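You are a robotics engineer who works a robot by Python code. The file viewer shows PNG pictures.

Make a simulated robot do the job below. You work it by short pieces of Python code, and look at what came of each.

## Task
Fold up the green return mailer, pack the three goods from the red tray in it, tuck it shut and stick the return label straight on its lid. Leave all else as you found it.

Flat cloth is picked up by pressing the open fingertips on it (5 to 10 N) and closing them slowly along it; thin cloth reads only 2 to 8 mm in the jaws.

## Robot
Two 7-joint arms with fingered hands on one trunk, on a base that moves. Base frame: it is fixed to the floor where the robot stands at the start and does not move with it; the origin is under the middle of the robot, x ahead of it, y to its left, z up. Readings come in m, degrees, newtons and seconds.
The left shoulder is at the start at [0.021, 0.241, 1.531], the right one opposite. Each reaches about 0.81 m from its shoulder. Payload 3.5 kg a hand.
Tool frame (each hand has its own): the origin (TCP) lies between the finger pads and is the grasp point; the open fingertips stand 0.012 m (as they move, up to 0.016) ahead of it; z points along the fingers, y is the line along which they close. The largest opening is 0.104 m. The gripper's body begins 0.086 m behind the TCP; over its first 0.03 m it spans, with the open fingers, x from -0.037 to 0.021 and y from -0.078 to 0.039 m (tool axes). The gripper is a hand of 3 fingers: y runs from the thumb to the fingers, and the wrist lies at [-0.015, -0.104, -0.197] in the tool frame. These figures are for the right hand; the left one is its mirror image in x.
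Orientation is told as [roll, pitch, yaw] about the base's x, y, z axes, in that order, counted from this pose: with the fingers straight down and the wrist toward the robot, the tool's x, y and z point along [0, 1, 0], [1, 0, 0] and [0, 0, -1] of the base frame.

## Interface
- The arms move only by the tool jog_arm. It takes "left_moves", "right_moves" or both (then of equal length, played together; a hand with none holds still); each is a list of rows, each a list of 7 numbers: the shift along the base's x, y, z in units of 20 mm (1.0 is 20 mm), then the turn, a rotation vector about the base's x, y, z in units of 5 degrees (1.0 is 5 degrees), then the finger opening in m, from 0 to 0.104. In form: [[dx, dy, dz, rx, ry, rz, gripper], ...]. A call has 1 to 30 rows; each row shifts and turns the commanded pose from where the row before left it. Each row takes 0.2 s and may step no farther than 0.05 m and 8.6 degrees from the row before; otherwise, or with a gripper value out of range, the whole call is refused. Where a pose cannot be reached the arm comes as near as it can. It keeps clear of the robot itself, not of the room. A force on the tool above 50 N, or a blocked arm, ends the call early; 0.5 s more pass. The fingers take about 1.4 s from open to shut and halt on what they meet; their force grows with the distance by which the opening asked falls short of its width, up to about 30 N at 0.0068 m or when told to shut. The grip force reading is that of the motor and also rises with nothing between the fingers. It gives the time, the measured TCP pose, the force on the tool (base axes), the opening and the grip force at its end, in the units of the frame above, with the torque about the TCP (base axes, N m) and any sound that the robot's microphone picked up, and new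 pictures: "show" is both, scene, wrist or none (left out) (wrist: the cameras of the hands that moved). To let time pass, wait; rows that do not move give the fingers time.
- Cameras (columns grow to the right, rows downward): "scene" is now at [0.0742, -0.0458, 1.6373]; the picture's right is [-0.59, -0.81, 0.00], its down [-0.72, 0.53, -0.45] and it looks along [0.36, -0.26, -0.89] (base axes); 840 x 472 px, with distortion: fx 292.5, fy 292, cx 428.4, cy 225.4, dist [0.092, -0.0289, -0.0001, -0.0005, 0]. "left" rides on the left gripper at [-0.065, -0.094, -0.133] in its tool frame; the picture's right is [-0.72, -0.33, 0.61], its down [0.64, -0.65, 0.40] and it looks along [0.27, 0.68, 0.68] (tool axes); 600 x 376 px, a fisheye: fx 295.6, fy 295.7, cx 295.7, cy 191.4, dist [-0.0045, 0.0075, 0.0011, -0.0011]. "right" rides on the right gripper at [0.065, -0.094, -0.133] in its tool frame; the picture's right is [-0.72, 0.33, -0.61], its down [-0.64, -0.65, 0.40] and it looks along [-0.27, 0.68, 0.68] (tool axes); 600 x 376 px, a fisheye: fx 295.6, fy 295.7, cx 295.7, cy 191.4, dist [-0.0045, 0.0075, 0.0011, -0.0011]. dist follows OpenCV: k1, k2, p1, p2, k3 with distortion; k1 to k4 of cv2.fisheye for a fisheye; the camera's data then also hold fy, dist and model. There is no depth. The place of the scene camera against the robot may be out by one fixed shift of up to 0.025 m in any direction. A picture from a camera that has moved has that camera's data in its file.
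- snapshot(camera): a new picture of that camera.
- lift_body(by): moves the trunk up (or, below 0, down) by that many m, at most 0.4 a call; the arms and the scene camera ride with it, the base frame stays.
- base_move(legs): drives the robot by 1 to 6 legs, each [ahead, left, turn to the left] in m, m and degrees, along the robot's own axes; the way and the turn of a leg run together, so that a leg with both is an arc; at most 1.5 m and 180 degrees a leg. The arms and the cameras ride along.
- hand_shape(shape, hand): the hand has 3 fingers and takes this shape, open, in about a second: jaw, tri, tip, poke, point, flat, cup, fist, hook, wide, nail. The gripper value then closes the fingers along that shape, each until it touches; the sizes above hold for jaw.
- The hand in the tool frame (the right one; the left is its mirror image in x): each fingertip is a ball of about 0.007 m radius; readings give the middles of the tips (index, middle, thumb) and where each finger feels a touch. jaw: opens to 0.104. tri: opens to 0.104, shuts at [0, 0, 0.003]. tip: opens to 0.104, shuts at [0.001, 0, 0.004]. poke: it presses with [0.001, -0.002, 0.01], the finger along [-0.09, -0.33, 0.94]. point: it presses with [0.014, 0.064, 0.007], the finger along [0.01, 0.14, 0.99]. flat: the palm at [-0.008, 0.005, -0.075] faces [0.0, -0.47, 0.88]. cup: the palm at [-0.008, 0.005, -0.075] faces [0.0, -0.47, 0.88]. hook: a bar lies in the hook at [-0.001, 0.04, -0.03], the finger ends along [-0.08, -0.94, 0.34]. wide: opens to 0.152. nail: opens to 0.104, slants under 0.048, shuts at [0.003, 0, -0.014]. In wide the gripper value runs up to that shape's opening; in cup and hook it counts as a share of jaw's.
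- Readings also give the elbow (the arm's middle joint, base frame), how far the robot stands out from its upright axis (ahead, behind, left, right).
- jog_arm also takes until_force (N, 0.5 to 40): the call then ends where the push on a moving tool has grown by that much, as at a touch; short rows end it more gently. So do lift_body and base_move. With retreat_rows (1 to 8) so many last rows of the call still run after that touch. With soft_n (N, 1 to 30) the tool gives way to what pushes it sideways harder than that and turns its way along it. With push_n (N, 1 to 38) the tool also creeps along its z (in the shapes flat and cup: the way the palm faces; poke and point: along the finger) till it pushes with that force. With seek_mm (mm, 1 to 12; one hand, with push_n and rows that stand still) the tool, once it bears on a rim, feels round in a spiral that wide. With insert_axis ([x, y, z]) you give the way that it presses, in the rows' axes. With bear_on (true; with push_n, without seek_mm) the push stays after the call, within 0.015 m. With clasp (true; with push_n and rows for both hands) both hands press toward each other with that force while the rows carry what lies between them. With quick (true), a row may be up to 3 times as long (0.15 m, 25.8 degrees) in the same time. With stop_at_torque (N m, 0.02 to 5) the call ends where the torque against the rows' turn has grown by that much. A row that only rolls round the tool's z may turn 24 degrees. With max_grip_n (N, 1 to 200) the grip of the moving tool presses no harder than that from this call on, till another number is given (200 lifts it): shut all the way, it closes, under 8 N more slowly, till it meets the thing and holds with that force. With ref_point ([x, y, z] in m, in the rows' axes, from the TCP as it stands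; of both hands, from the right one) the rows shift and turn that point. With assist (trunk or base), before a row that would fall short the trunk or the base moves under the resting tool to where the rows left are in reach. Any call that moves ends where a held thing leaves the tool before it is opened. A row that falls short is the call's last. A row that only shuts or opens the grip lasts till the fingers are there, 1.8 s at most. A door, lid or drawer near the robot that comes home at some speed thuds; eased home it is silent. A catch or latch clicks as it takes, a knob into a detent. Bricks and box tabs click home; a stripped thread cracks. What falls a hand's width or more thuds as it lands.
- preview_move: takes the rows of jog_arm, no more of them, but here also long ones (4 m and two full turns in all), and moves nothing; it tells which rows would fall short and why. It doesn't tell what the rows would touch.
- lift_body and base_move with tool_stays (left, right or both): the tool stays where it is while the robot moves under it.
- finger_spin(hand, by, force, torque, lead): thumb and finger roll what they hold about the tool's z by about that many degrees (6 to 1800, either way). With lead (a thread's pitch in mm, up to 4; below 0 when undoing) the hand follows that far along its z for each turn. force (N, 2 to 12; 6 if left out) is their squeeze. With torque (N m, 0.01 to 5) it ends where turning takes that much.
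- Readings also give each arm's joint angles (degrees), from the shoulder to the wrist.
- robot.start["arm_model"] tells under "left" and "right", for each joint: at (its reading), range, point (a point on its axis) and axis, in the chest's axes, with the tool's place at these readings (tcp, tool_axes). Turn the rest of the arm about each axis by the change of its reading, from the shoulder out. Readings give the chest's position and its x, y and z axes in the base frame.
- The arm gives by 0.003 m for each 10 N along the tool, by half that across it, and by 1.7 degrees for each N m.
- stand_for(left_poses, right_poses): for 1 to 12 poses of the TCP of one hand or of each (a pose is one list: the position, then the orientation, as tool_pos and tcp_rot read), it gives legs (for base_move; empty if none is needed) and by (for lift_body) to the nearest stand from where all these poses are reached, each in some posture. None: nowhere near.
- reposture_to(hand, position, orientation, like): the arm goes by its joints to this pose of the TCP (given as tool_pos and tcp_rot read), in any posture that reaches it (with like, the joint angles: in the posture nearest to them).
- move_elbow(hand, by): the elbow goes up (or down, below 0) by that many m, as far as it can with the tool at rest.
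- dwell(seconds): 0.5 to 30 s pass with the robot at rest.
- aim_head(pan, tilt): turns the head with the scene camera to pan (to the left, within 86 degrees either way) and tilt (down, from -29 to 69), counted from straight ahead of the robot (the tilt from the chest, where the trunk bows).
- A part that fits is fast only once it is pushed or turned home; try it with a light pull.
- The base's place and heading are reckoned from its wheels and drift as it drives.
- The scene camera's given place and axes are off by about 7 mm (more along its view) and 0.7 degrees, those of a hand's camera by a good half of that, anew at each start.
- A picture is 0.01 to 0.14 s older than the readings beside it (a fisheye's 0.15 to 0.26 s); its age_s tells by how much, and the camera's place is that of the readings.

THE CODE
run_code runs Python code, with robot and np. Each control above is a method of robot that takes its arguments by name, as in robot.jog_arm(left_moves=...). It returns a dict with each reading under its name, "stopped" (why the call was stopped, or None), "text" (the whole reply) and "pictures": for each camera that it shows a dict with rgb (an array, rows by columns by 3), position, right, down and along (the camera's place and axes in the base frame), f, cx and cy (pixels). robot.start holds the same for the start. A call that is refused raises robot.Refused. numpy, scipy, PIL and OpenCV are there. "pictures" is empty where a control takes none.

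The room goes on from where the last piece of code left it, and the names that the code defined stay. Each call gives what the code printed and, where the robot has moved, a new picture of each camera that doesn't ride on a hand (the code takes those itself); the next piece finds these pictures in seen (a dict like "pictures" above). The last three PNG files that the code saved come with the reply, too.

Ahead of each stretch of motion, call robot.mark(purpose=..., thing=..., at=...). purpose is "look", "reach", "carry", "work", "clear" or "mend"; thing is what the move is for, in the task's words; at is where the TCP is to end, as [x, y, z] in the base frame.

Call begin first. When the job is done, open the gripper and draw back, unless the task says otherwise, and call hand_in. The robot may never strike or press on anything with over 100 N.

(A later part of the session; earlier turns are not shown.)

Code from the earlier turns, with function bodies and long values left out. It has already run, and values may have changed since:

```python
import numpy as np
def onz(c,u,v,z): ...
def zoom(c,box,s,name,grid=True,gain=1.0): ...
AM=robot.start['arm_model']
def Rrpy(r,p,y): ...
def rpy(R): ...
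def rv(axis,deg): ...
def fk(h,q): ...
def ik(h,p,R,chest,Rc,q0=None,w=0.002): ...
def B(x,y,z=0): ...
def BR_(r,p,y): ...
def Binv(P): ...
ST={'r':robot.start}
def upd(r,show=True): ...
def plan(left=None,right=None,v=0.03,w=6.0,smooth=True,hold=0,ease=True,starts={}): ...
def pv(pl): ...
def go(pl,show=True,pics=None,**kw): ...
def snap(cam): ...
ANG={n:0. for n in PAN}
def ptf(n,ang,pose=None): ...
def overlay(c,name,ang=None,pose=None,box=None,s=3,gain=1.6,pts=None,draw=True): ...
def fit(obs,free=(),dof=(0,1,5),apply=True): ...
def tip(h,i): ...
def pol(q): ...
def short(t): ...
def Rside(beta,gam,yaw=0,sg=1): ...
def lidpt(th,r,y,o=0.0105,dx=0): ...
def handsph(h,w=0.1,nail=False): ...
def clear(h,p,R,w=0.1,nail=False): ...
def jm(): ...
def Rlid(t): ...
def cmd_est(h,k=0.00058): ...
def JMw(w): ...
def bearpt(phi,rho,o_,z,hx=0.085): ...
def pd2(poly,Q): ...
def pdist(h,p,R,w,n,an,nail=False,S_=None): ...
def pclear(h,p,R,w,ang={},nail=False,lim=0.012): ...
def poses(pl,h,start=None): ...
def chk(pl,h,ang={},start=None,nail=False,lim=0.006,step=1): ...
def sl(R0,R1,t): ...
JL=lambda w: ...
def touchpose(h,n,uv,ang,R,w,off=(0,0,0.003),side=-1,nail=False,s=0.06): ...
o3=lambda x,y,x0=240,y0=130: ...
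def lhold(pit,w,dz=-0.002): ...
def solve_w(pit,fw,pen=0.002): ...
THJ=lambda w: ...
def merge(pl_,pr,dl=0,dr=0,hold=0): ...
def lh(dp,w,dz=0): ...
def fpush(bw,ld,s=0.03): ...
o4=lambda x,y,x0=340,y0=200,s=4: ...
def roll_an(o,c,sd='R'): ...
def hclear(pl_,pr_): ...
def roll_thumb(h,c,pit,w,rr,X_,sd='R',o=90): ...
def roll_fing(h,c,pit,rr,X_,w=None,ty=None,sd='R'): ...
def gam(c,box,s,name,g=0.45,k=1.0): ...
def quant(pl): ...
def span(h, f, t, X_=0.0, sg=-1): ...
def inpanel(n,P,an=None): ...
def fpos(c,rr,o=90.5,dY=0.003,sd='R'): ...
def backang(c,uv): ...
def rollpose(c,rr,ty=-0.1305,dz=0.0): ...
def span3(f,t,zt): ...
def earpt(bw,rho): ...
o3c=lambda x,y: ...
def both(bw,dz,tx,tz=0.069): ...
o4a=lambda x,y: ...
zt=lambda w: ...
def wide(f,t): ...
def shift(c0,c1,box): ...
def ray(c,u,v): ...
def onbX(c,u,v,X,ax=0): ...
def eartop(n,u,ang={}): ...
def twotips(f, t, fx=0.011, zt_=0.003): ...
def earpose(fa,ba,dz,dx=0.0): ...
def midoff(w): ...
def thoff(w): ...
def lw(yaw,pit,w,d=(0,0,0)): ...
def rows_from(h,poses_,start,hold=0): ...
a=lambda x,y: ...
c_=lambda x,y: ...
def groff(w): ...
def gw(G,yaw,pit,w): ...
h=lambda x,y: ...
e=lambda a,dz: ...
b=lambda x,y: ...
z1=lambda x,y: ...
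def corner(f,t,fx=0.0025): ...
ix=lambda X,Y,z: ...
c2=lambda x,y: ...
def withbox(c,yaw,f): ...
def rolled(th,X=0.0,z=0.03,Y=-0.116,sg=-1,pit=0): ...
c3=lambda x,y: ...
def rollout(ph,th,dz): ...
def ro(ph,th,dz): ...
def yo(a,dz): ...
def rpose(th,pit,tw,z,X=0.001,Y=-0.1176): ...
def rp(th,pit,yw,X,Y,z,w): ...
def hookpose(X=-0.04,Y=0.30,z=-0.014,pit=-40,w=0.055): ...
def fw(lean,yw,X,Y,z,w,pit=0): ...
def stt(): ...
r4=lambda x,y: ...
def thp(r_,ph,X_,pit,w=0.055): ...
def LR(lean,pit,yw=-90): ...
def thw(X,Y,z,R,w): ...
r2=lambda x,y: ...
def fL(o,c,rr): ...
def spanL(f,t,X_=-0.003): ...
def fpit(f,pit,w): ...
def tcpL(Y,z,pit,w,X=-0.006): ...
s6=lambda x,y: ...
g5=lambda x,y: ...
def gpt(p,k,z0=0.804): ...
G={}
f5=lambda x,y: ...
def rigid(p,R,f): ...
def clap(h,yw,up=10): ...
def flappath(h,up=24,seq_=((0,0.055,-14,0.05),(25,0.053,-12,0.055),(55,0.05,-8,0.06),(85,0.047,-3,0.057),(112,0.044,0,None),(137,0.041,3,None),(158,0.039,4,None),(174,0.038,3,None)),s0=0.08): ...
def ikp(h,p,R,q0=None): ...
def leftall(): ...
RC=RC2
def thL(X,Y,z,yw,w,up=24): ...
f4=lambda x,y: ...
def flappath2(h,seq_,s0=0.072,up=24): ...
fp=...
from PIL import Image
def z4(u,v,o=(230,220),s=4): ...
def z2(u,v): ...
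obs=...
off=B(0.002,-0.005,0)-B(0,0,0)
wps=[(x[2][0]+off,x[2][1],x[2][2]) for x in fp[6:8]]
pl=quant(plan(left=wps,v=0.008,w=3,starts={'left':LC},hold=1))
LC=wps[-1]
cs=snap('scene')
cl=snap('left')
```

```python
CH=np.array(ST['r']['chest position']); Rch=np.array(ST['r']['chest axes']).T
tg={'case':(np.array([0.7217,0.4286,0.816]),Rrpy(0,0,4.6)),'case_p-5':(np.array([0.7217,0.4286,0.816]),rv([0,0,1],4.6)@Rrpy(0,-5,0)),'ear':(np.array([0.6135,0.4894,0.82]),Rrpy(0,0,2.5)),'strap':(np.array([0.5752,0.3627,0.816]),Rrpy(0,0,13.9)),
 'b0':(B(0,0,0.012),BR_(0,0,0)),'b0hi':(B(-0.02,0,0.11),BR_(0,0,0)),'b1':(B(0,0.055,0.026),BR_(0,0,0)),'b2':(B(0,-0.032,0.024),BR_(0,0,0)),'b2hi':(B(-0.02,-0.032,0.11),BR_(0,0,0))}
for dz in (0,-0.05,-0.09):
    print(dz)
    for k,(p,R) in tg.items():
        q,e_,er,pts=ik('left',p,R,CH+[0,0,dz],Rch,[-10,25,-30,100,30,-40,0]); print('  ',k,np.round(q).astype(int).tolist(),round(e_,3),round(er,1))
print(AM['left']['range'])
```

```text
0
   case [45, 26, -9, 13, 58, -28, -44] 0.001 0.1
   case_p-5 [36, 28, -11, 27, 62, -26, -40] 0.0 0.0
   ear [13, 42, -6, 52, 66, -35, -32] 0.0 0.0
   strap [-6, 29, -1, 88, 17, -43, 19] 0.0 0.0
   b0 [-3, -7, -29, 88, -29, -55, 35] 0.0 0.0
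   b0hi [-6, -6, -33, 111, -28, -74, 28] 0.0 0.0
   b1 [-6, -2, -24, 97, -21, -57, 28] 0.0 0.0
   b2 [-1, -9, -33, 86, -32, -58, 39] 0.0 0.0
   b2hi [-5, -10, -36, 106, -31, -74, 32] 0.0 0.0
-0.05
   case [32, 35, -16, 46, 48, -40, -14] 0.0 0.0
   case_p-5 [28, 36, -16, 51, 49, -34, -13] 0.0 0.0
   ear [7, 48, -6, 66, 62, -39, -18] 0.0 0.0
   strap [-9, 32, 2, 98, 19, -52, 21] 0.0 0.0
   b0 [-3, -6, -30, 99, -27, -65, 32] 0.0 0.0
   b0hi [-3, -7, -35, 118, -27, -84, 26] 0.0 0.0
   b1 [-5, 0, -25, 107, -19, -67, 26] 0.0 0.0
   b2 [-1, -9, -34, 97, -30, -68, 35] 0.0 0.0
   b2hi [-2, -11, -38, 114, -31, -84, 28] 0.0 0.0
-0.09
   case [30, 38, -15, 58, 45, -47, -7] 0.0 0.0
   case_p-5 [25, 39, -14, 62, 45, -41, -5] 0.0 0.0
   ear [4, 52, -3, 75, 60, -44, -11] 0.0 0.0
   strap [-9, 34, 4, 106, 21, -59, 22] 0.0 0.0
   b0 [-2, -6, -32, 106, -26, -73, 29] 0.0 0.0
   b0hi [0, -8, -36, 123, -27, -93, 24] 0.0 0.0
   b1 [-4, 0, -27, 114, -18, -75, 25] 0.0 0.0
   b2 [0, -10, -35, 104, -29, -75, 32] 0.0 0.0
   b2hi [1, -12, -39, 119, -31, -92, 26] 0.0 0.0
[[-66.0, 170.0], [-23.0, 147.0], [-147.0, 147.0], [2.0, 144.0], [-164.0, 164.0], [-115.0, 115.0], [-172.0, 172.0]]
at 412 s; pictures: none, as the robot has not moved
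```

```python
ANG['flL']=60; ANG['lid']=6
def tuckpose(phi,lid,Y,r,Rh,w=0):
    an={**ANG,'tuck':phi,'lid':lid}; Rp,t=ptf('tuck',an)
    return t+Rp@np.array([0.305+r,Y,-0.00125])-Rh@np.array([0,0,0.003]),Rh,w
Yb=B(0,1,0)-B(0,0,0); Xb=B(1,0,0)-B(0,0,0)
CH2=CH+[0,0,-0.05]
for name,R0 in (('side0',clap('right',0,0)),('side up45',clap('right',0,45)),('side up25',clap('right',0,25)),('top',BR_(0,0,0))):
    print(name); q=ST['r']['right_joint angles']
    for phi,rot in ((0,-10),(30,20),(60,45),(90,70),(112,85)):
        p,R,w=tuckpose(phi,6,-0.085,0.04,rv(Yb,-(rot+7))@R0)
        q,e_,er,pts=ik('right',p,R,CH2,Rch,q); print('  ',phi,rot,np.round(Binv(p),3),np.round(q).astype(int).tolist(),round(e_,3),'wrist',np.round(p+R@[-0.015,-0.104,-0.197],3),pclear('right',p,R,0.0,{'tuck':phi}))
```

```text
side0
   0 -10 [ 0.055 -0.088  0.265] [1, 12, -9, 109, 82, -43, 28] 0.0 wrist [ 0.505 -0.296  1.059] {'tuck': (-0.0033, 60)}
   30 20 [ 0.036 -0.088  0.258] [-1, -1, 2, 99, 104, -58, -26] 0.0 wrist [ 0.505 -0.296  1.001] {'tuck': (-0.0033, 60)}
   60 45 [ 0.023 -0.088  0.242] [4, -5, 8, 84, 115, -76, -59] 0.0 wrist [ 0.525 -0.296  0.954] {'tuck': (-0.0043, 60)}
   90 70 [ 0.019 -0.088  0.222] [14, -5, 9, 64, 119, -96, -88] 0.0 wrist [ 0.565 -0.297  0.92 ] {'tuck': (-0.0054, 60)}
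   112 85 [ 0.023 -0.088  0.207] [23, -3, 8, 48, 118, -107, -107] 0.0 wrist [ 0.597 -0.297  0.907] {'tuck': (-0.007, 60), 'flR': (0.0118, 8)}
side up45
   0 -10 [ 0.055 -0.087  0.267] [28, 32, -34, 125, 40, -68, 70] 0.0 wrist [ 0.513 -0.248  1.205] {'tuck': (-0.0027, 60)}
   30 20 [ 0.035 -0.087  0.26 ] [5, 32, -32, 132, 10, -39, 60] 0.0 wrist [ 0.439 -0.248  1.131] {'tuck': (-0.0027, 60)}
   60 45 [ 0.021 -0.087  0.243] [-10, 24, -27, 122, -5, -2, 46] 0.0 wrist [ 0.41  -0.248  1.044] {'tuck': (-0.0035, 60)}
   90 70 [ 0.017 -0.087  0.222] [-10, 17, -24, 101, -9, 36, 32] 0.0 wrist [ 0.423 -0.248  0.953] {'tuck': (-0.0043, 60)}
   112 85 [ 0.021 -0.087  0.207] [-3, 12, -24, 84, -11, 59, 24] 0.0 wrist [ 0.451 -0.248  0.902] {'tuck': (-0.0055, 60)}
side up25
   0 -10 [ 0.055 -0.088  0.266] [23, 43, -39, 121, 49, -36, 76] 0.0 wrist [ 0.51  -0.284  1.145] {'tuck': (-0.0031, 60)}
   30 20 [ 0.035 -0.088  0.259] [8, 41, -37, 120, 31, -8, 59] 0.0 wrist [ 0.466 -0.284  1.077] {'tuck': (-0.0031, 60)}
   60 45 [ 0.022 -0.088  0.243] [5, 38, -41, 108, 18, 22, 48] 0.0 wrist [ 0.457 -0.284  1.007] {'tuck': (-0.0041, 60)}
   90 70 [ 0.018 -0.088  0.222] [9, 32, -44, 89, 7, 51, 38] 0.0 wrist [ 0.481 -0.284  0.94 ] {'tuck': (-0.0051, 60)}
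   112 85 [ 0.022 -0.088  0.207] [15, 26, -45, 73, 1, 69, 31] 0.0 wrist [ 0.511 -0.284  0.904] {'tuck': (-0.0065, 60)}
top
   0 -10 [ 0.055 -0.085  0.268] [26, -19, -24, 117, -24, -113, 13] 0.0 wrist [ 0.517 -0.111  1.274] {'tuck': (-0.0025, 40)}
   30 20 [ 0.034 -0.085  0.261] [7, -2, -43, 132, -38, -84, 29] 0.0 wrist [ 0.408 -0.111  1.192] {'tuck': (-0.0025, 40)}
   60 45 [ 0.02  -0.085  0.244] [1, 14, -57, 125, -70, -64, 64] 0.0 wrist [ 0.356 -0.111  1.087] {'tuck': (-0.0027, 40)}
   90 70 [ 0.016 -0.085  0.222] [9, 20, -71, 102, -103, -74, 102] 0.0 wrist [ 0.356 -0.111  0.969] {'tuck': (-0.003, 40)}
   112 85 [ 0.02  -0.085  0.207] [15, 16, -75, 82, -116, -87, 118] 0.0 wrist [ 0.383 -0.111  0.899] {'tuck': (-0.0041, 35)}
at 412 s; pictures: none, as the robot has not moved
```

```python
Rc_=rv([0,0,1],4.6)@Rrpy(0,-2,0)
R40=LC[1]
wl=[(B(0.001,0.105,0.149),R40,0.055),(B(0.003,0.145,0.149),R40,0.055),(B(0.005,0.20,0.152),sl(R40,Rc_,0.15),0.065),(np.array([0.64,0.32,0.95]),sl(R40,Rc_,0.65),0.085),(np.array([0.715,0.4286,0.925]),Rc_,0.094)]
plL=quant(plan(left=wl,v=[0.011,0.014,0.022,0.033,0.03],w=6,starts={'left':LC}))
Rw=clap('right',0,35); R0=RC[1]; up_=-R0[:,2]
wr=[(RC[0]+[0.001,0,0.008],R0,0.0),(RC[0]+[0.0,0,0.009]+up_*0.004,R0,0.028),(RC[0]+up_*0.07+[-0.004,0,0.009],R0,0.04),(B(-0.075,-0.13,0.2),sl(R0,Rw,0.45),0.05),(B(-0.03,-0.22,0.31),Rw,0.05)]
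plR=quant(plan(right=wr,v=[0.008,0.002,0.022,0.032,0.032],w=6,starts={'right':RC}))
pl=merge(plL,plR,0,5)
print(len(plL['left_moves']),len(plR['right_moves'])); print(np.round(plR['right_moves'],3)[:8])
pv(pl); chk(pl,'left',{'flL':60},LC); chk(pl,'right',{},RC)
```

```text
20 16
[[ 0.033  0.     0.237  0.     0.     0.     0.   ]
 [ 0.014 -0.002  0.227  0.     0.     0.     0.005]
 [-0.018 -0.018  0.07   0.     0.     0.     0.017]
 [-0.019 -0.032  0.103  0.     0.     0.     0.028]
 [-0.016 -0.14   0.627  0.     0.     0.     0.032]
 [-0.015 -0.311  1.233  0.     0.     0.     0.036]
 [-0.007 -0.418  1.288  0.     0.     0.     0.04 ]
 [ 0.003 -0.728  1.147  0.907 -0.06  -0.039  0.045]]
21 rows: left hand would fall short: row 18 (row 18: joint 3, 5 at its end (1 is at the shoulder); short by 0.029 m and 6.0 degrees; another posture of the arm reaches the last pose; with assist the robot looks for a place from which the rows are in reach)
left fingertips at the last pose, as now bent (base frame): [[0.749, 0.426, 0.921], [0.748, 0.443, 0.922], [0.678, 0.426, 0.92]]
right fingertips at the last pose, as now bent (base frame): [[0.528, -0.226, 1.116], [0.528, -0.237, 1.103], [0.517, -0.23, 1.111]]
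   0 [0.002 0.081 0.149] 0.055 {'flL': (-0.009, 55)}
   1 [0.001 0.091 0.149] 0.055 {'flL': (-0.0077, 47)}
   2 [0.001 0.103 0.149] 0.055 {'flL': (-0.0065, 59)}
   3 [0.001 0.115 0.149] 0.055 {'flL': (-0.007, 50)}
   4 [0.002 0.128 0.149] 0.055 {'flL': (0.0039, 50)}
   0 [-0.076 -0.03   0.033] 0.0 {'front': (-0.0059, 40)}
   1 [-0.076 -0.03   0.033] 0.0 {'front': (-0.0059, 40)}
   2 [-0.076 -0.03   0.033] 0.0 {'front': (-0.0059, 40)}
   3 [-0.076 -0.03   0.033] 0.0 {'front': (-0.0059, 40)}
   4 [-0.076 -0.03   0.033] 0.0 {'front': (-0.0059, 40)}
   5 [-0.075 -0.03   0.038] 0.0 {'front': (-0.0066, 40)}
   6 [-0.075 -0.03   0.043] 0.005 {'front': (-0.0041, 40)}
   7 [-0.075 -0.03   0.044] 0.017 {'front': (0.0018, 40)}
at 412 s; pictures: scene
```

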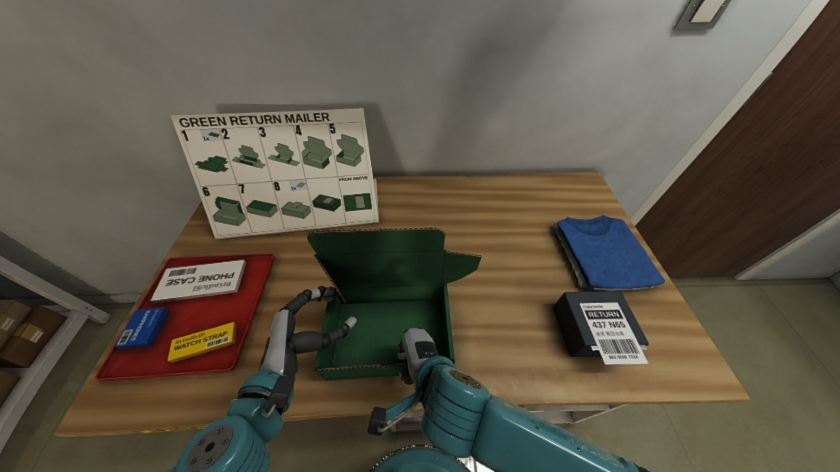

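```python
def fkw(h,q,ch=None):
    P,Rr,_,_=fk(h,np.array(q,float)); return (CH if ch is None else ch)+Rch@P,Rch@Rr
qa=ik('left',B(0.003,0.16,0.149),R40,CH,Rch,ST['r']['left_joint angles'])[0]
pe=np.array([0.715,0.4286,0.925])
qe=ik('left',pe,Rc_,CH,Rch,[20,35,-20,60,70,-40,-20])[0]
print(np.round(qa),np.round(qe))
mid=[]
for f in (0.2,0.4,0.6,0.8):
    p,R=fkw('left',qa+(qe-qa)*f); print(f,np.round(p,3),np.round(rpy(R))); mid.append((p,R))
wl=[(B(0.001,0.105,0.149),R40,0.055),(B(0.003,0.16,0.149),R40,0.055)]+[(p,R,g) for (p,R),g in zip(mid,(0.063,0.071,0.079,0.087))]+[(pe,Rc_,0.094)]
plL=quant(plan(left=wl,v=[0.011,0.016,0.025,0.03,0.03,0.03,0.028],w=6.5,starts={'left':LC}))
pl=merge(plL,plR,0,5); pv(pl); chk(pl,'left',{'flL':60},LC)
```

```text
[-20.  39. -26. 113. 122.  24. -18.] [ 27.  43. -17.  66.  46. -46.  -0.]
0.2 [0.608 0.157 0.957] [-60. -14.  27.]
0.4 [0.649 0.185 0.944] [-47. -21.  13.]
0.6 [0.685 0.242 0.926] [-29. -20.   3.]
0.8 [0.711 0.327 0.916] [-14. -12.  -1.]
22 rows: left hand would fall short: row 22 (row 22: joint 3, 5 at its end (1 is at the shoulder); short by 0.006 m and 2.0 degrees; another posture of the arm reaches the last pose; with assist the robot looks for a place from which the rows are in reach)
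left fingertips at the last pose, as now bent (base frame): [[0.749, 0.426, 0.922], [0.748, 0.443, 0.922], [0.678, 0.426, 0.92]]
right fingertips at the last pose, as now bent (base frame): [[0.528, -0.226, 1.116], [0.528, -0.237, 1.103], [0.517, -0.23, 1.111]]
   0 [0.002 0.081 0.149] 0.055 {'flL': (-0.009, 55)}
   1 [0.001 0.091 0.149] 0.055 {'flL': (-0.0077, 47)}
   2 [0.001 0.103 0.149] 0.055 {'flL': (-0.0069, 59)}
   3 [0.001 0.119 0.149] 0.055 {'flL': (-0.0044, 50)}
   8 [0.042 0.167 0.153] 0.062 {'flL': (-0.0048, 40)}
   9 [0.059 0.172 0.153] 0.067 {'flL': (0.0051, 40)}
at 412 s; pictures: scene
```

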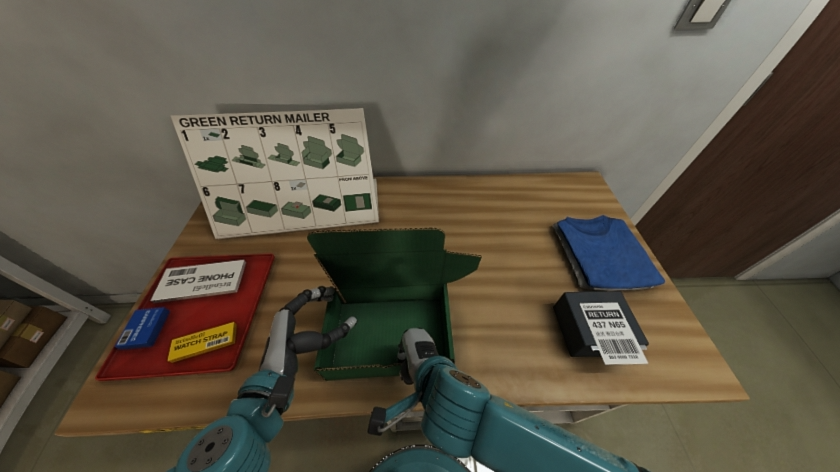

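```python
pa=B(0.0,0.225,0.15)
Ra=rv([0,0,1],-6)@R40
qa=ik('left',pa,Ra,CH,Rch,ST['r']['left_joint angles'])[0]
for f in np.linspace(0,1,9):
    p,R=fkw('left',qa+(qe-qa)*f); print(round(f,2),np.round(p,3),pclear('left',p,R,0.094,{'flL':50}))
wl=[(B(0.001,0.105,0.149),R40,0.055),(B(0.002,0.15,0.149),R40,0.06),(pa,Ra,0.094)]
plL=quant(plan(left=wl,v=[0.01,0.012,0.012],w=6.5,starts={'left':LC}))
pl=merge(plL,plR,0,5); pv(pl); chk(pl,'left',{'flL':60},LC); print(len(plL['left_moves']))
```

```text
0.0 [0.557 0.213 0.953] {}
0.12 [0.584 0.222 0.946] {}
0.25 [0.611 0.237 0.937] {}
0.38 [0.637 0.259 0.928] {}
0.5 [0.662 0.287 0.92 ] {}
0.62 [0.683 0.32  0.916] {}
0.75 [0.699 0.356 0.915] {}
0.88 [0.71  0.393 0.918] {}
1.0 [0.715 0.429 0.925] {}
21 rows: every row is in reach
left fingertips at the last pose, as now bent (base frame): [[0.588, 0.228, 0.956], [0.585, 0.234, 0.941], [0.528, 0.192, 0.951]]
right fingertips at the last pose, as now bent (base frame): [[0.528, -0.226, 1.116], [0.528, -0.237, 1.103], [0.517, -0.23, 1.111]]
   0 [0.002 0.081 0.149] 0.055 {'flL': (-0.009, 55)}
   1 [0.001 0.09  0.149] 0.055 {'flL': (-0.0077, 47)}
   2 [0.001 0.1   0.149] 0.055 {'flL': (-0.0073, 48)}
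   3 [0.001 0.111 0.149] 0.055 {'flL': (-0.007, 60)}
   4 [0.001 0.123 0.149] 0.06 {'flL': (0.0017, 50)}
14
at 412 s; pictures: scene
```

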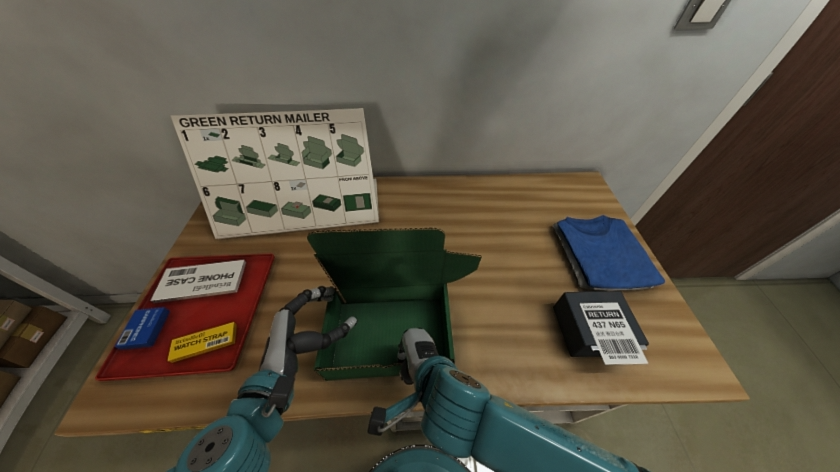

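```python
pl=merge(plL,plR,0,5)
robot.mark(purpose='clear',thing='left lid flap and front wall of the green mailer',at=pa.tolist())
go(pl); LC=wl[-1]; RC=wr[-1]; stt()
cs=snap('scene')
zoom(cs,(230,220,510,400),4,'s.png',gain=1.4)
```

```text
stopped: None | t 416.3
left pos [0.5558, 0.2126, 0.9532] box [-0.0011  0.2242  0.1499] rot [-65.7, 0.2, 33.9] F [0.3, 0.2, 0.0] T [0.02, 0.0, 0.0] w 0.0928 gf 0.1 q [-27.2, 40.7, -9.5, 108.3, 108.7, 3.3, -2.0]
right pos [0.5222, -0.2336, 1.1114] box [-0.0328 -0.2222  0.3081] rot [55.0, -0.1, -0.1] F [0.1, 0.2, -1.5] T [0.0, -0.02, -0.03] w 0.0475 gf 0.1 q [-7.7, 84.4, -22.7, 135.8, 41.3, -10.1, 88.8]
  > left joints allow a turn about the tool's z of: [0.0, -30.0]
  > right joints allow a turn about the tool's z of: [130.0, -360.0]
FL [0.3 0.2 0. ] FR [ 0.1  0.2 -1.5] L [[0.0471, 0.2497, 0.1539], [0.0434, 0.2549, 0.1384], [-0.0452, 0.1908, 0.1489]] R [[-0.0006, -0.2149, 0.3109], [-0.001, -0.2247, 0.2963], [-0.0661, -0.2189, 0.3071]]
at 416 s; pictures: scene, s.png
```

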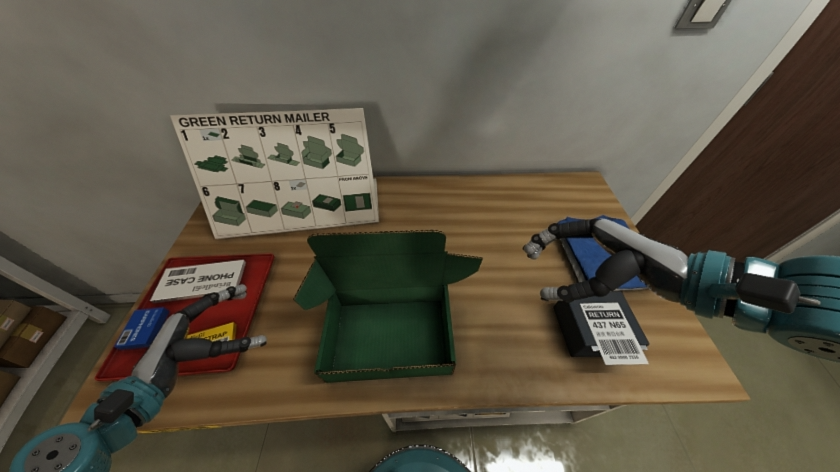

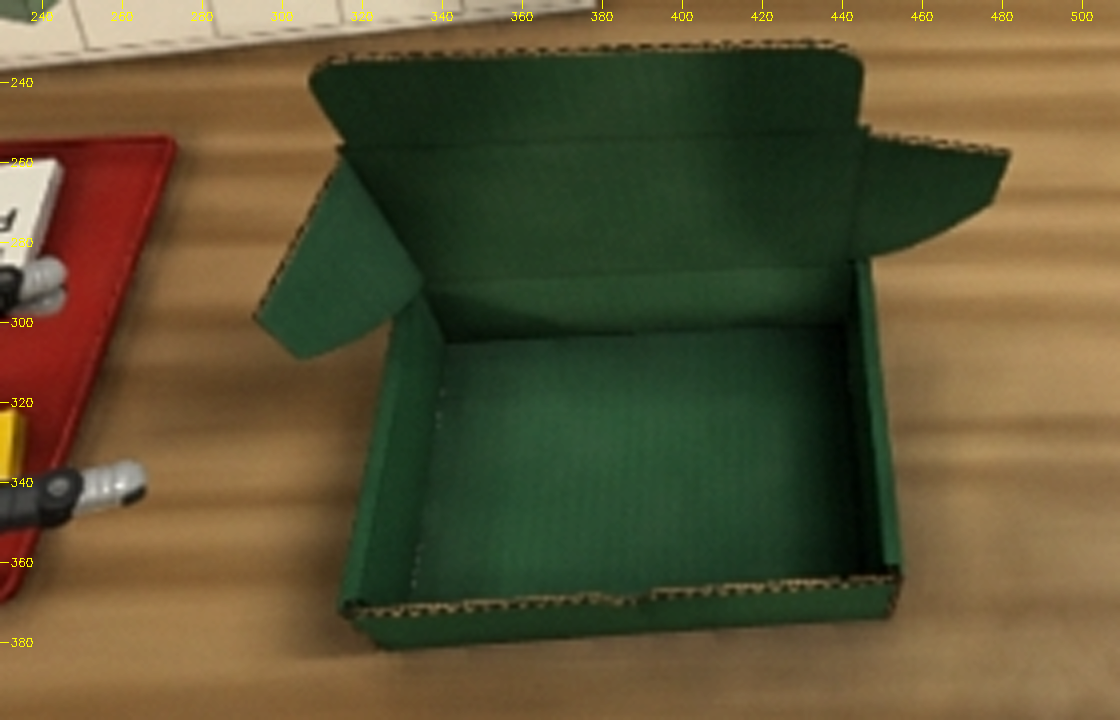

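```python
obs=[(cs,'tcL',*z4(338,146)),(cs,'tcR',*z4(866,126)),(cs,'ftL',*z4(252,316)),(cs,'fmL',*z4(302,360)),(cs,'ftR',*z4(1012,150)),(cs,'fwL',*z4(341,611)),(cs,'FL',*z4(381,649)),(cs,'fwR',*z4(901,577)),(cs,'FR',*z4(893,616))]
fit(obs,free=['lid','flL','flR','front'],dof=(0,1,5),apply=True)
robot.mark(purpose='reach',thing='phone case',at=[0.7217,0.4286,0.815])
r=robot.reposture_to(hand='left',position=pe.tolist(),orientation=[float(x) for x in rpy(Rc_)],like=[float(x) for x in qe]); upd(r)
r=robot.lift_body(by=-0.05); upd(r)
CH=np.array(ST['r']['chest position']); Rch=np.array(ST['r']['chest axes']).T; print(CH)
cl=snap('left'); cs=snap('scene')
Image.fromarray(cl['rgb']).resize((1200,752),Image.LANCZOS).save('l.png')
```

```text
pose [ 0.0008 -0.0015  0.      0.      0.     -0.5534] {'lid': np.float64(6.1), 'flL': np.float64(61.2), 'flR': np.float64(-1.4), 'front': np.float64(88.4)}
res [[0.8, 0.5], [-0.4, 0.3], [1.4, -0.2], [-0.5, -0.7], [-1.5, 0.2], [1.6, 0.4], [1.2, 0.4], [-1.5, -0.2], [-1.3, 0.2]]
{'c': array([ 0.5568, -0.0131,  0.8033]), 'yaw': np.float64(-0.7988538917915364)}
stopped: None | t 419.1
left pos [0.7162, 0.4287, 0.9245] box [0.1533 0.4439 0.1212] rot [-0.1, -2.0, 4.4] F [-0.6, 0.6, 0.0] T [-0.01, 0.02, 0.0] w 0.0928 gf 0.1 q [26.4, 43.0, -16.8, 65.7, 46.6, -46.2, -1.1]
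right pos [0.5223, -0.2335, 1.1111] box [-0.0314 -0.2209  0.3078] rot [54.9, -0.2, -0.1] F [0.0, 0.5, -0.3] T [-0.02, 0.03, 0.02] w 0.0475 gf 0.0 q [-7.7, 84.3, -22.7, 135.8, 41.3, -10.2, 88.7]
stopped: None | t 420.4
left pos [0.7149, 0.428, 0.8748] box [0.152  0.4432 0.0715] rot [-0.1, -1.8, 4.5] F [0.4, 0.7, -0.3] T [0.04, -0.03, 0.03] w 0.0928 gf 0.0 q [24.9, 42.3, -12.6, 68.7, 44.7, -48.6, -1.4]
right pos [0.5245, -0.2315, 1.0628] box [-0.0292 -0.2189  0.2595] rot [54.9, -0.2, -0.1] F [-0.3, 0.5, 0.5] T [0.01, -0.02, 0.01] w 0.0475 gf 0.0 q [-17.1, 83.2, -11.6, 137.1, 44.1, -11.4, 85.3]
[ 0.2008 -0.0504  1.3059]
at 420 s; pictures: scene, l.png
```

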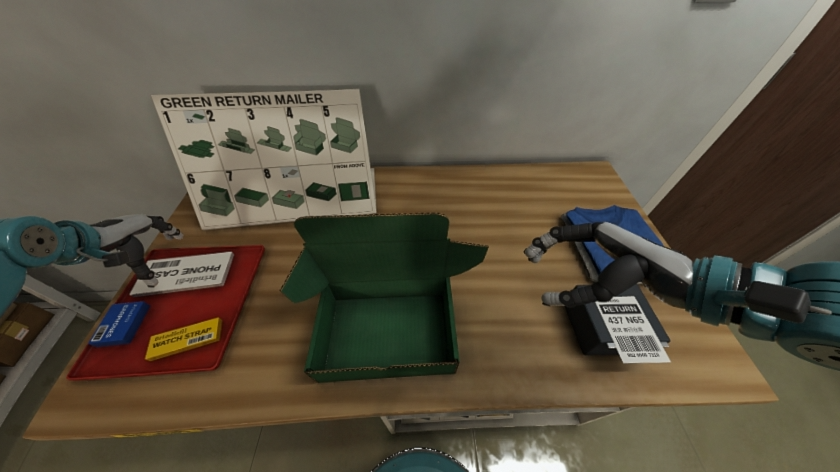

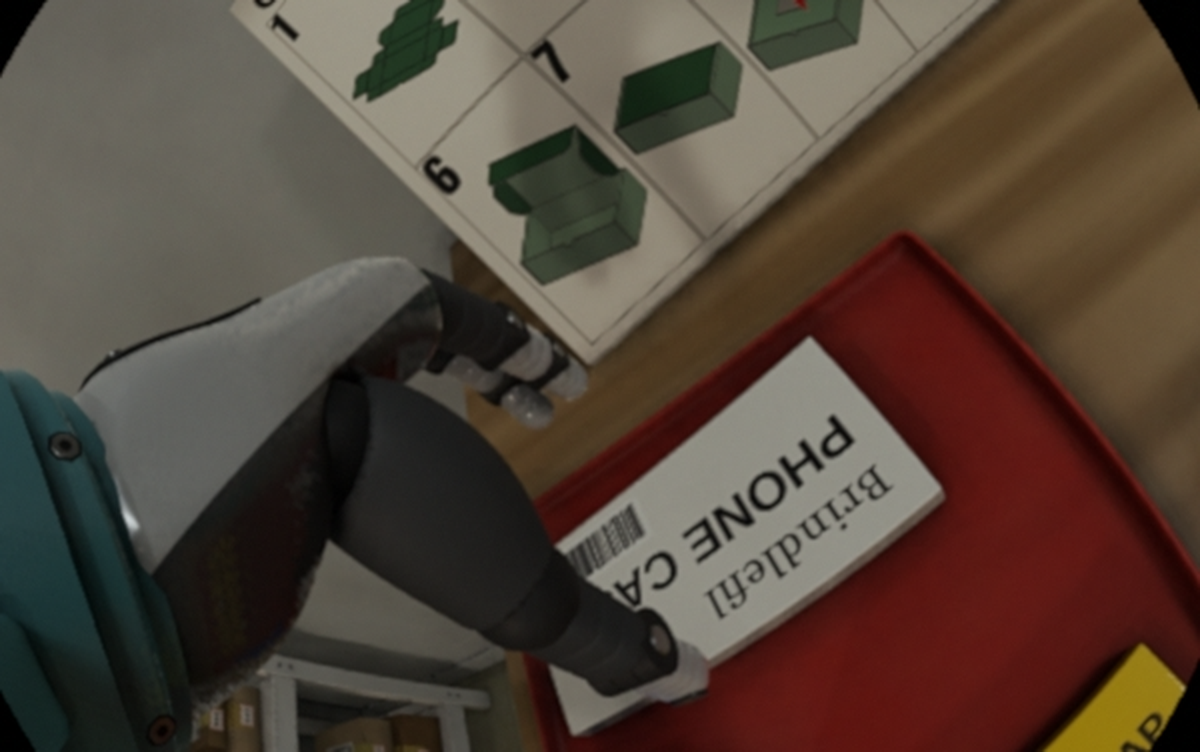

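```python
LC=(pe+[0,0,-0.05],Rc_,0.094); RC=(RC[0]+[0,0,-0.05],RC[1],RC[2])
for n,uv in dict(FRtop=(810,337),NRtop=(943,489),NLtop=(573,733)).items(): print(n,np.round(onz(cl,*z2(*uv),0.815),4))
print('NRbot',np.round(onz(cl,*z2(945,499),0.804),4))
for uv in [(905,231),(780,318),(650,418),(540,495)]: print('rim',np.round(onz(cl,*z2(*uv),0.815),4))
for uv in [(700,423),(600,507)]: print('far edge',np.round(onz(cl,*z2(*uv),0.815),4))
pts=[gpt(G['case'],k) for k in [(1,1,1),(1,-1,1),(-1,1,1),(-1,-1,1),(-1,-1,0)]]+[tip('left',i) for i in range(3)]
overlay(cl,'l.png',box=(220,90,520,376),s=4,gain=1.4,pts=pts,draw=False)
pts=[gpt(G[n],k) for n in G for k in [(1,1,1),(1,-1,1),(-1,1,1),(-1,-1,1),(-1,-1,0)]]+[tip('left',i) for i in range(3)]
overlay(cs,'s.png',box=(60,210,280,390),s=5,gain=1.3,pts=pts,draw=False)
```

```text
FRtop [0.7677 0.3474 0.815 ]
NRtop [0.6852 0.3406 0.815 ]
NLtop [0.6735 0.5064 0.815 ]
NRbot [0.6853 0.3413 0.804 ]
rim [0.7798 0.2875 0.815 ]
rim [0.785  0.3525 0.815 ]
rim [0.7847 0.4237 0.815 ]
rim [0.7867 0.4912 0.815 ]
far edge [0.7664 0.4044 0.815 ]
far edge [0.7608 0.4615 0.815 ]
at 420 s; pictures: l.png, s.png
```

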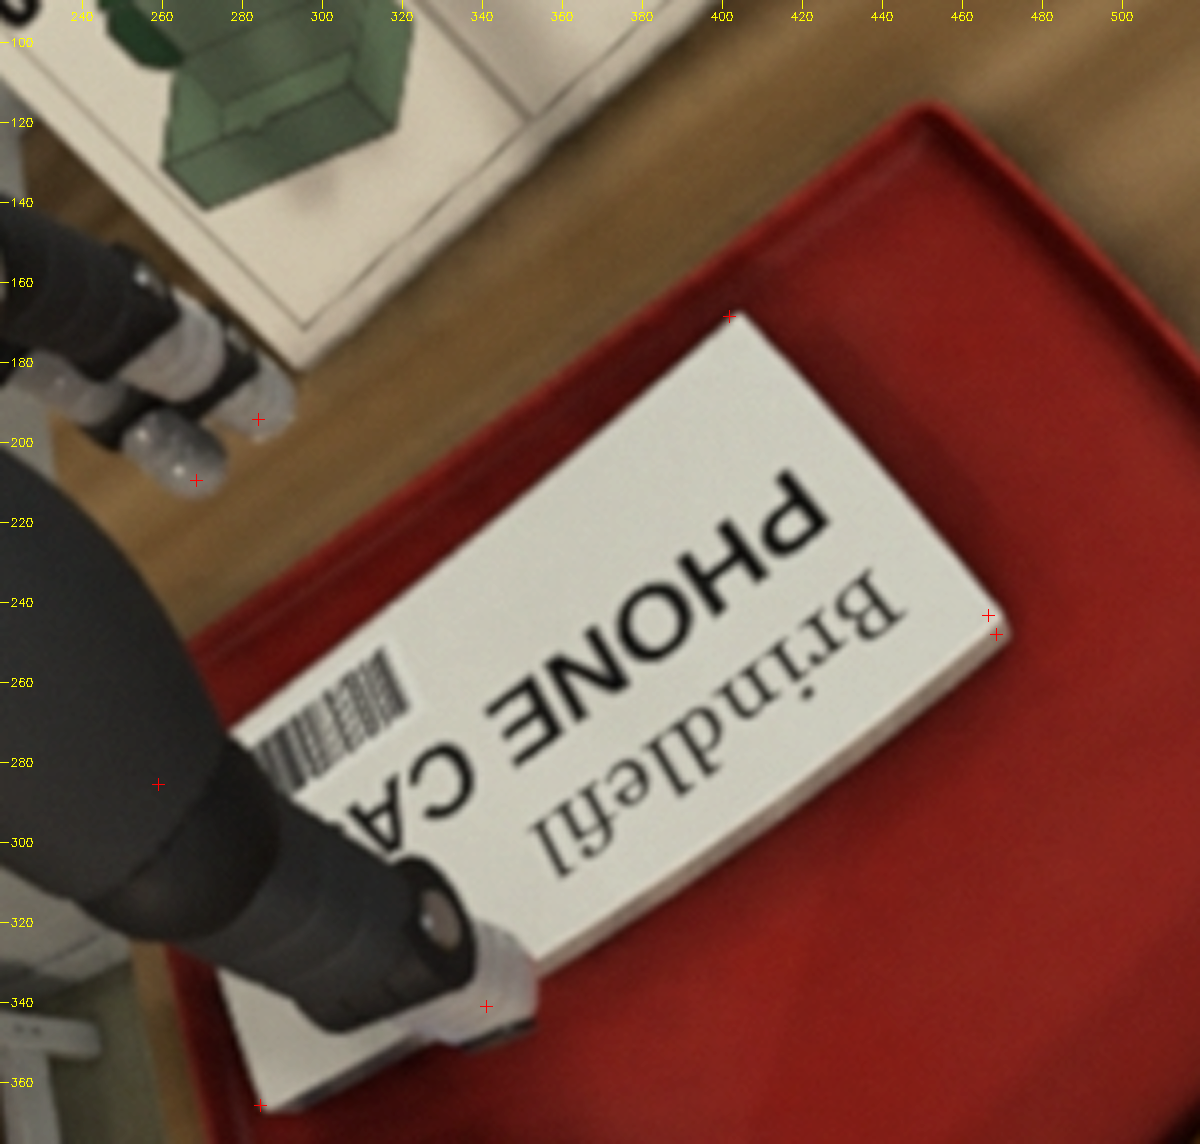

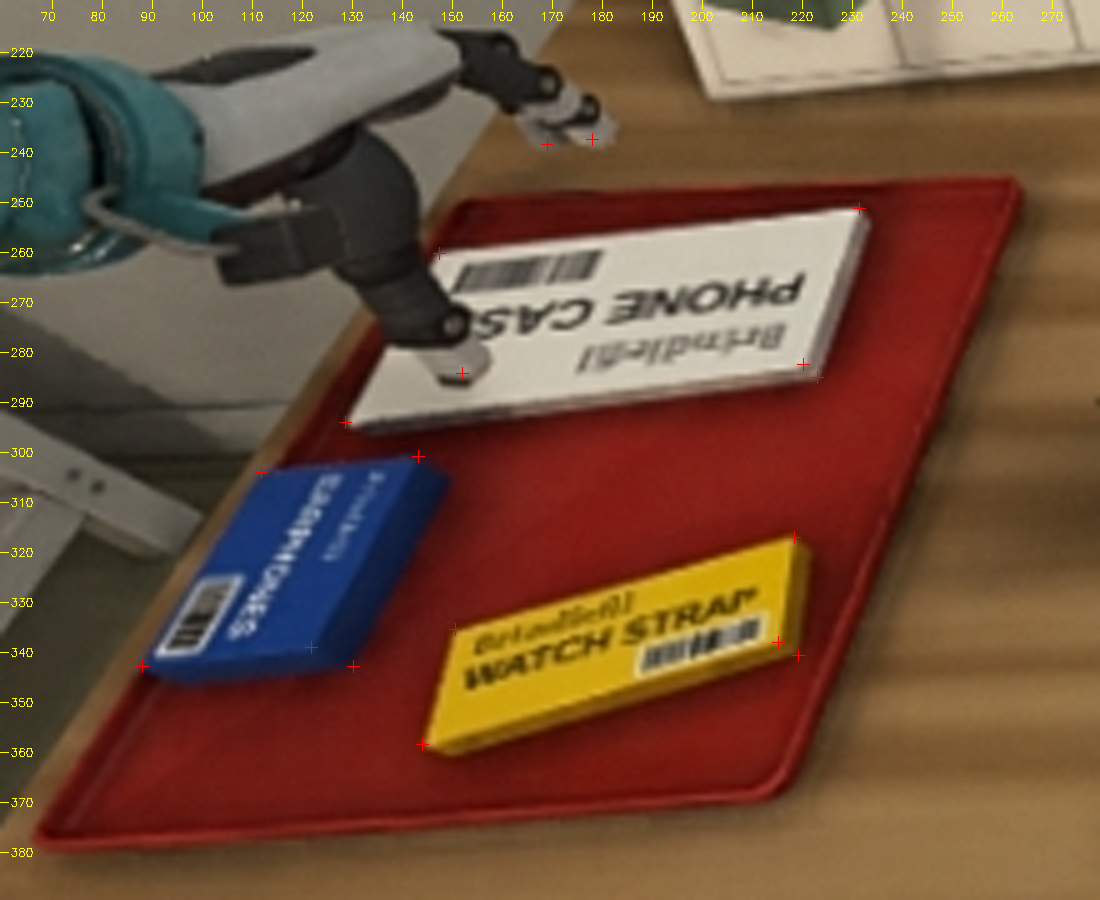

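```python
Rg=Rrpy(0,0,4.2)
pg=np.array([0.7168,0.4265,0.812])
pl=plan(left=[(pg+[0,0,0.022],Rg,0.094)],v=0.014,starts={'left':LC})
pv(plan(left=[(pg+[0,0,0.022],Rg,0.094),(pg,Rg,0.094)],v=0.014,starts={'left':LC}))
robot.mark(purpose='reach',thing='phone case',at=pg.tolist())
go(pl,show=True); LC=(pg+[0,0,0.022],Rg,0.094)
cl=snap('left')
print([np.round(tip('left',i),4) for i in range(3)])
overlay(cl,'l.png',box=(200,90,500,376),s=4,gain=1.6,pts=[tip('left',i) for i in range(3)]+[np.r_[tip('left',i)[:2],0.815] for i in range(3)],draw=False)
```

```text
6 rows: every row is in reach
left fingertips at the last pose, as now bent (base frame): [[0.771, 0.424, 0.808], [0.77, 0.441, 0.808], [0.662, 0.422, 0.809]]
stopped: None | t 421.6
left pos [0.7157, 0.4252, 0.8334] box [0.1528 0.4404 0.0301] rot [0.1, -0.2, 4.5] F [0.3, -0.7, -0.8] T [-0.03, -0.01, 0.0] w 0.0928 gf 0.0 q [27.7, 38.4, -14.9, 58.8, 45.1, -44.0, -6.3]
right pos [0.525, -0.2314, 1.0624] box [-0.0287 -0.2188  0.2591] rot [54.9, -0.2, -0.1] F [0.5, -0.7, -0.6] T [0.01, -0.02, 0.04] w 0.0475 gf 0.0 q [-16.9, 83.1, -11.9, 137.0, 44.1, -11.4, 85.1]
  > left joints allow a turn about the tool's z of: [30.0, -90.0]
[array([0.7702, 0.4232, 0.8299]), array([0.7688, 0.4399, 0.8293]), array([0.6606, 0.4208, 0.8301])]
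at 422 s; pictures: scene, l.png
```

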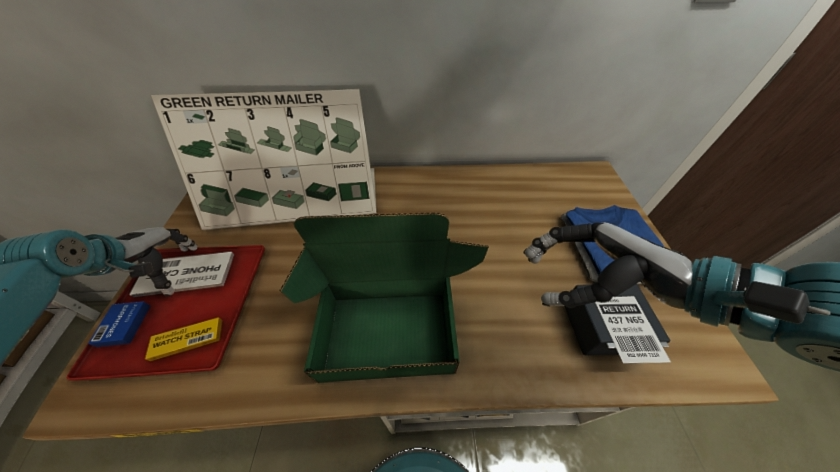

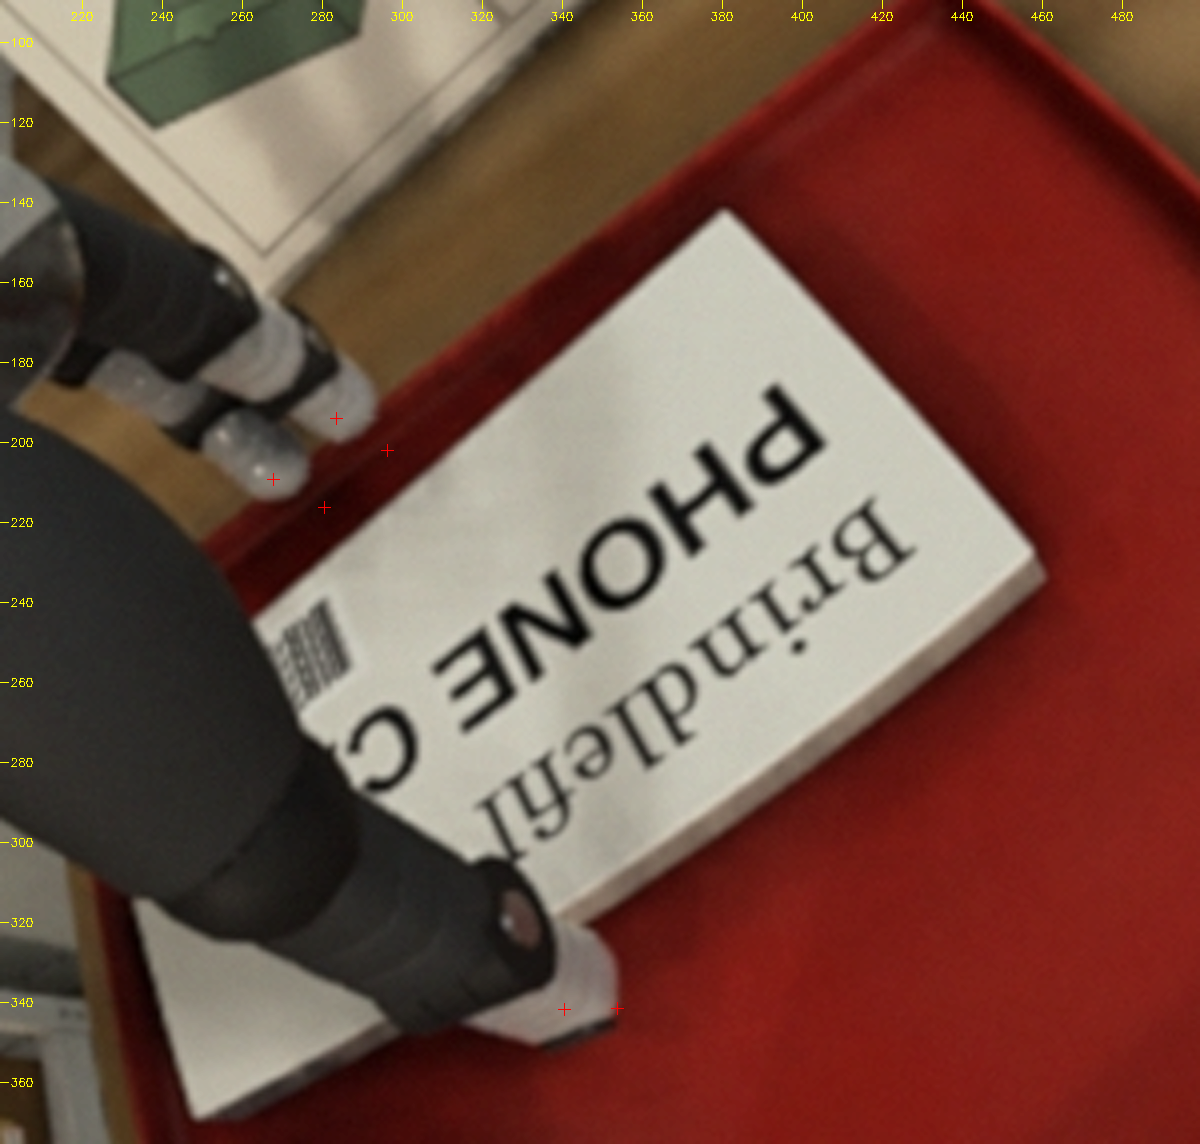

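```python
def z4l(u,v,o=(200,90),s=4): return (o[0]+(u+0.5)/s-0.5,o[1]+(v+0.5)/s-0.5)
for uv in [(725,208),(400,494),(300,582),(1033,552),(197,1118)]: print(np.round(onz(cl,*z4l(*uv),0.815),4))
for uv in [(400,403),(230,520)]: print('rim',np.round(onz(cl,*z4l(*uv),0.815),4))
pg2=pg+[0.0012,0.001,-0.001]
pl=plan(left=[(pg2+[0,0,0.012],Rg,0.094),(pg2,Rg,0.094)],v=0.005,ease=False,starts={'left':LC})
go(pl,until_force=2.5); print([np.round(tip('left',i),4) for i in range(3)])
cl=snap('left')
overlay(cl,'l.png',box=(180,60,500,376),s=3,gain=1.6,pts=[tip('left',i) for i in range(3)],draw=False)
```

```text
[0.7658 0.3475 0.815 ]
[0.7598 0.4239 0.815 ]
[0.7574 0.4499 0.815 ]
[0.6847 0.3414 0.815 ]
[0.6716 0.5042 0.815 ]
rim [0.7778 0.4171 0.815 ]
rim [0.7819 0.4623 0.815 ]
stopped: stopped in row 5 (left hand): the force on the tool changed by as much as was asked; the commanded pose now lies on the row's line, as far along as the tool got | t 423.3
left pos [0.7172, 0.4278, 0.8158] box [0.1543 0.443  0.0125] rot [0.1, -0.3, 4.5] F [-0.1, 0.5, 0.9] T [-0.03, -0.06, -0.01] w 0.0929 gf 0.0 q [29.6, 36.4, -15.5, 52.4, 46.6, -40.4, -10.5]
right pos [0.5249, -0.2316, 1.0624] box [-0.0288 -0.219   0.2591] rot [54.9, -0.2, -0.1] F [0.1, 0.2, -0.4] T [-0.01, 0.05, 0.01] w 0.0475 gf 0.0 q [-16.9, 83.1, -11.9, 137.0, 44.1, -11.4, 85.1]
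  > left_touch: [-, [0.0072, 0.0558, 0.0121], -]
  > left joints allow a turn about the tool's z of: [20.0, -80.0]
  > stopped in row 5 (left hand): the force on the tool changed by as much as was asked; the commanded pose now lies on the row's line, as far along as the tool got
[array([0.7717, 0.4258, 0.8124]), array([0.7703, 0.4425, 0.8118]), array([0.6621, 0.4234, 0.8124])]
at 423 s; pictures: scene, l.png
```

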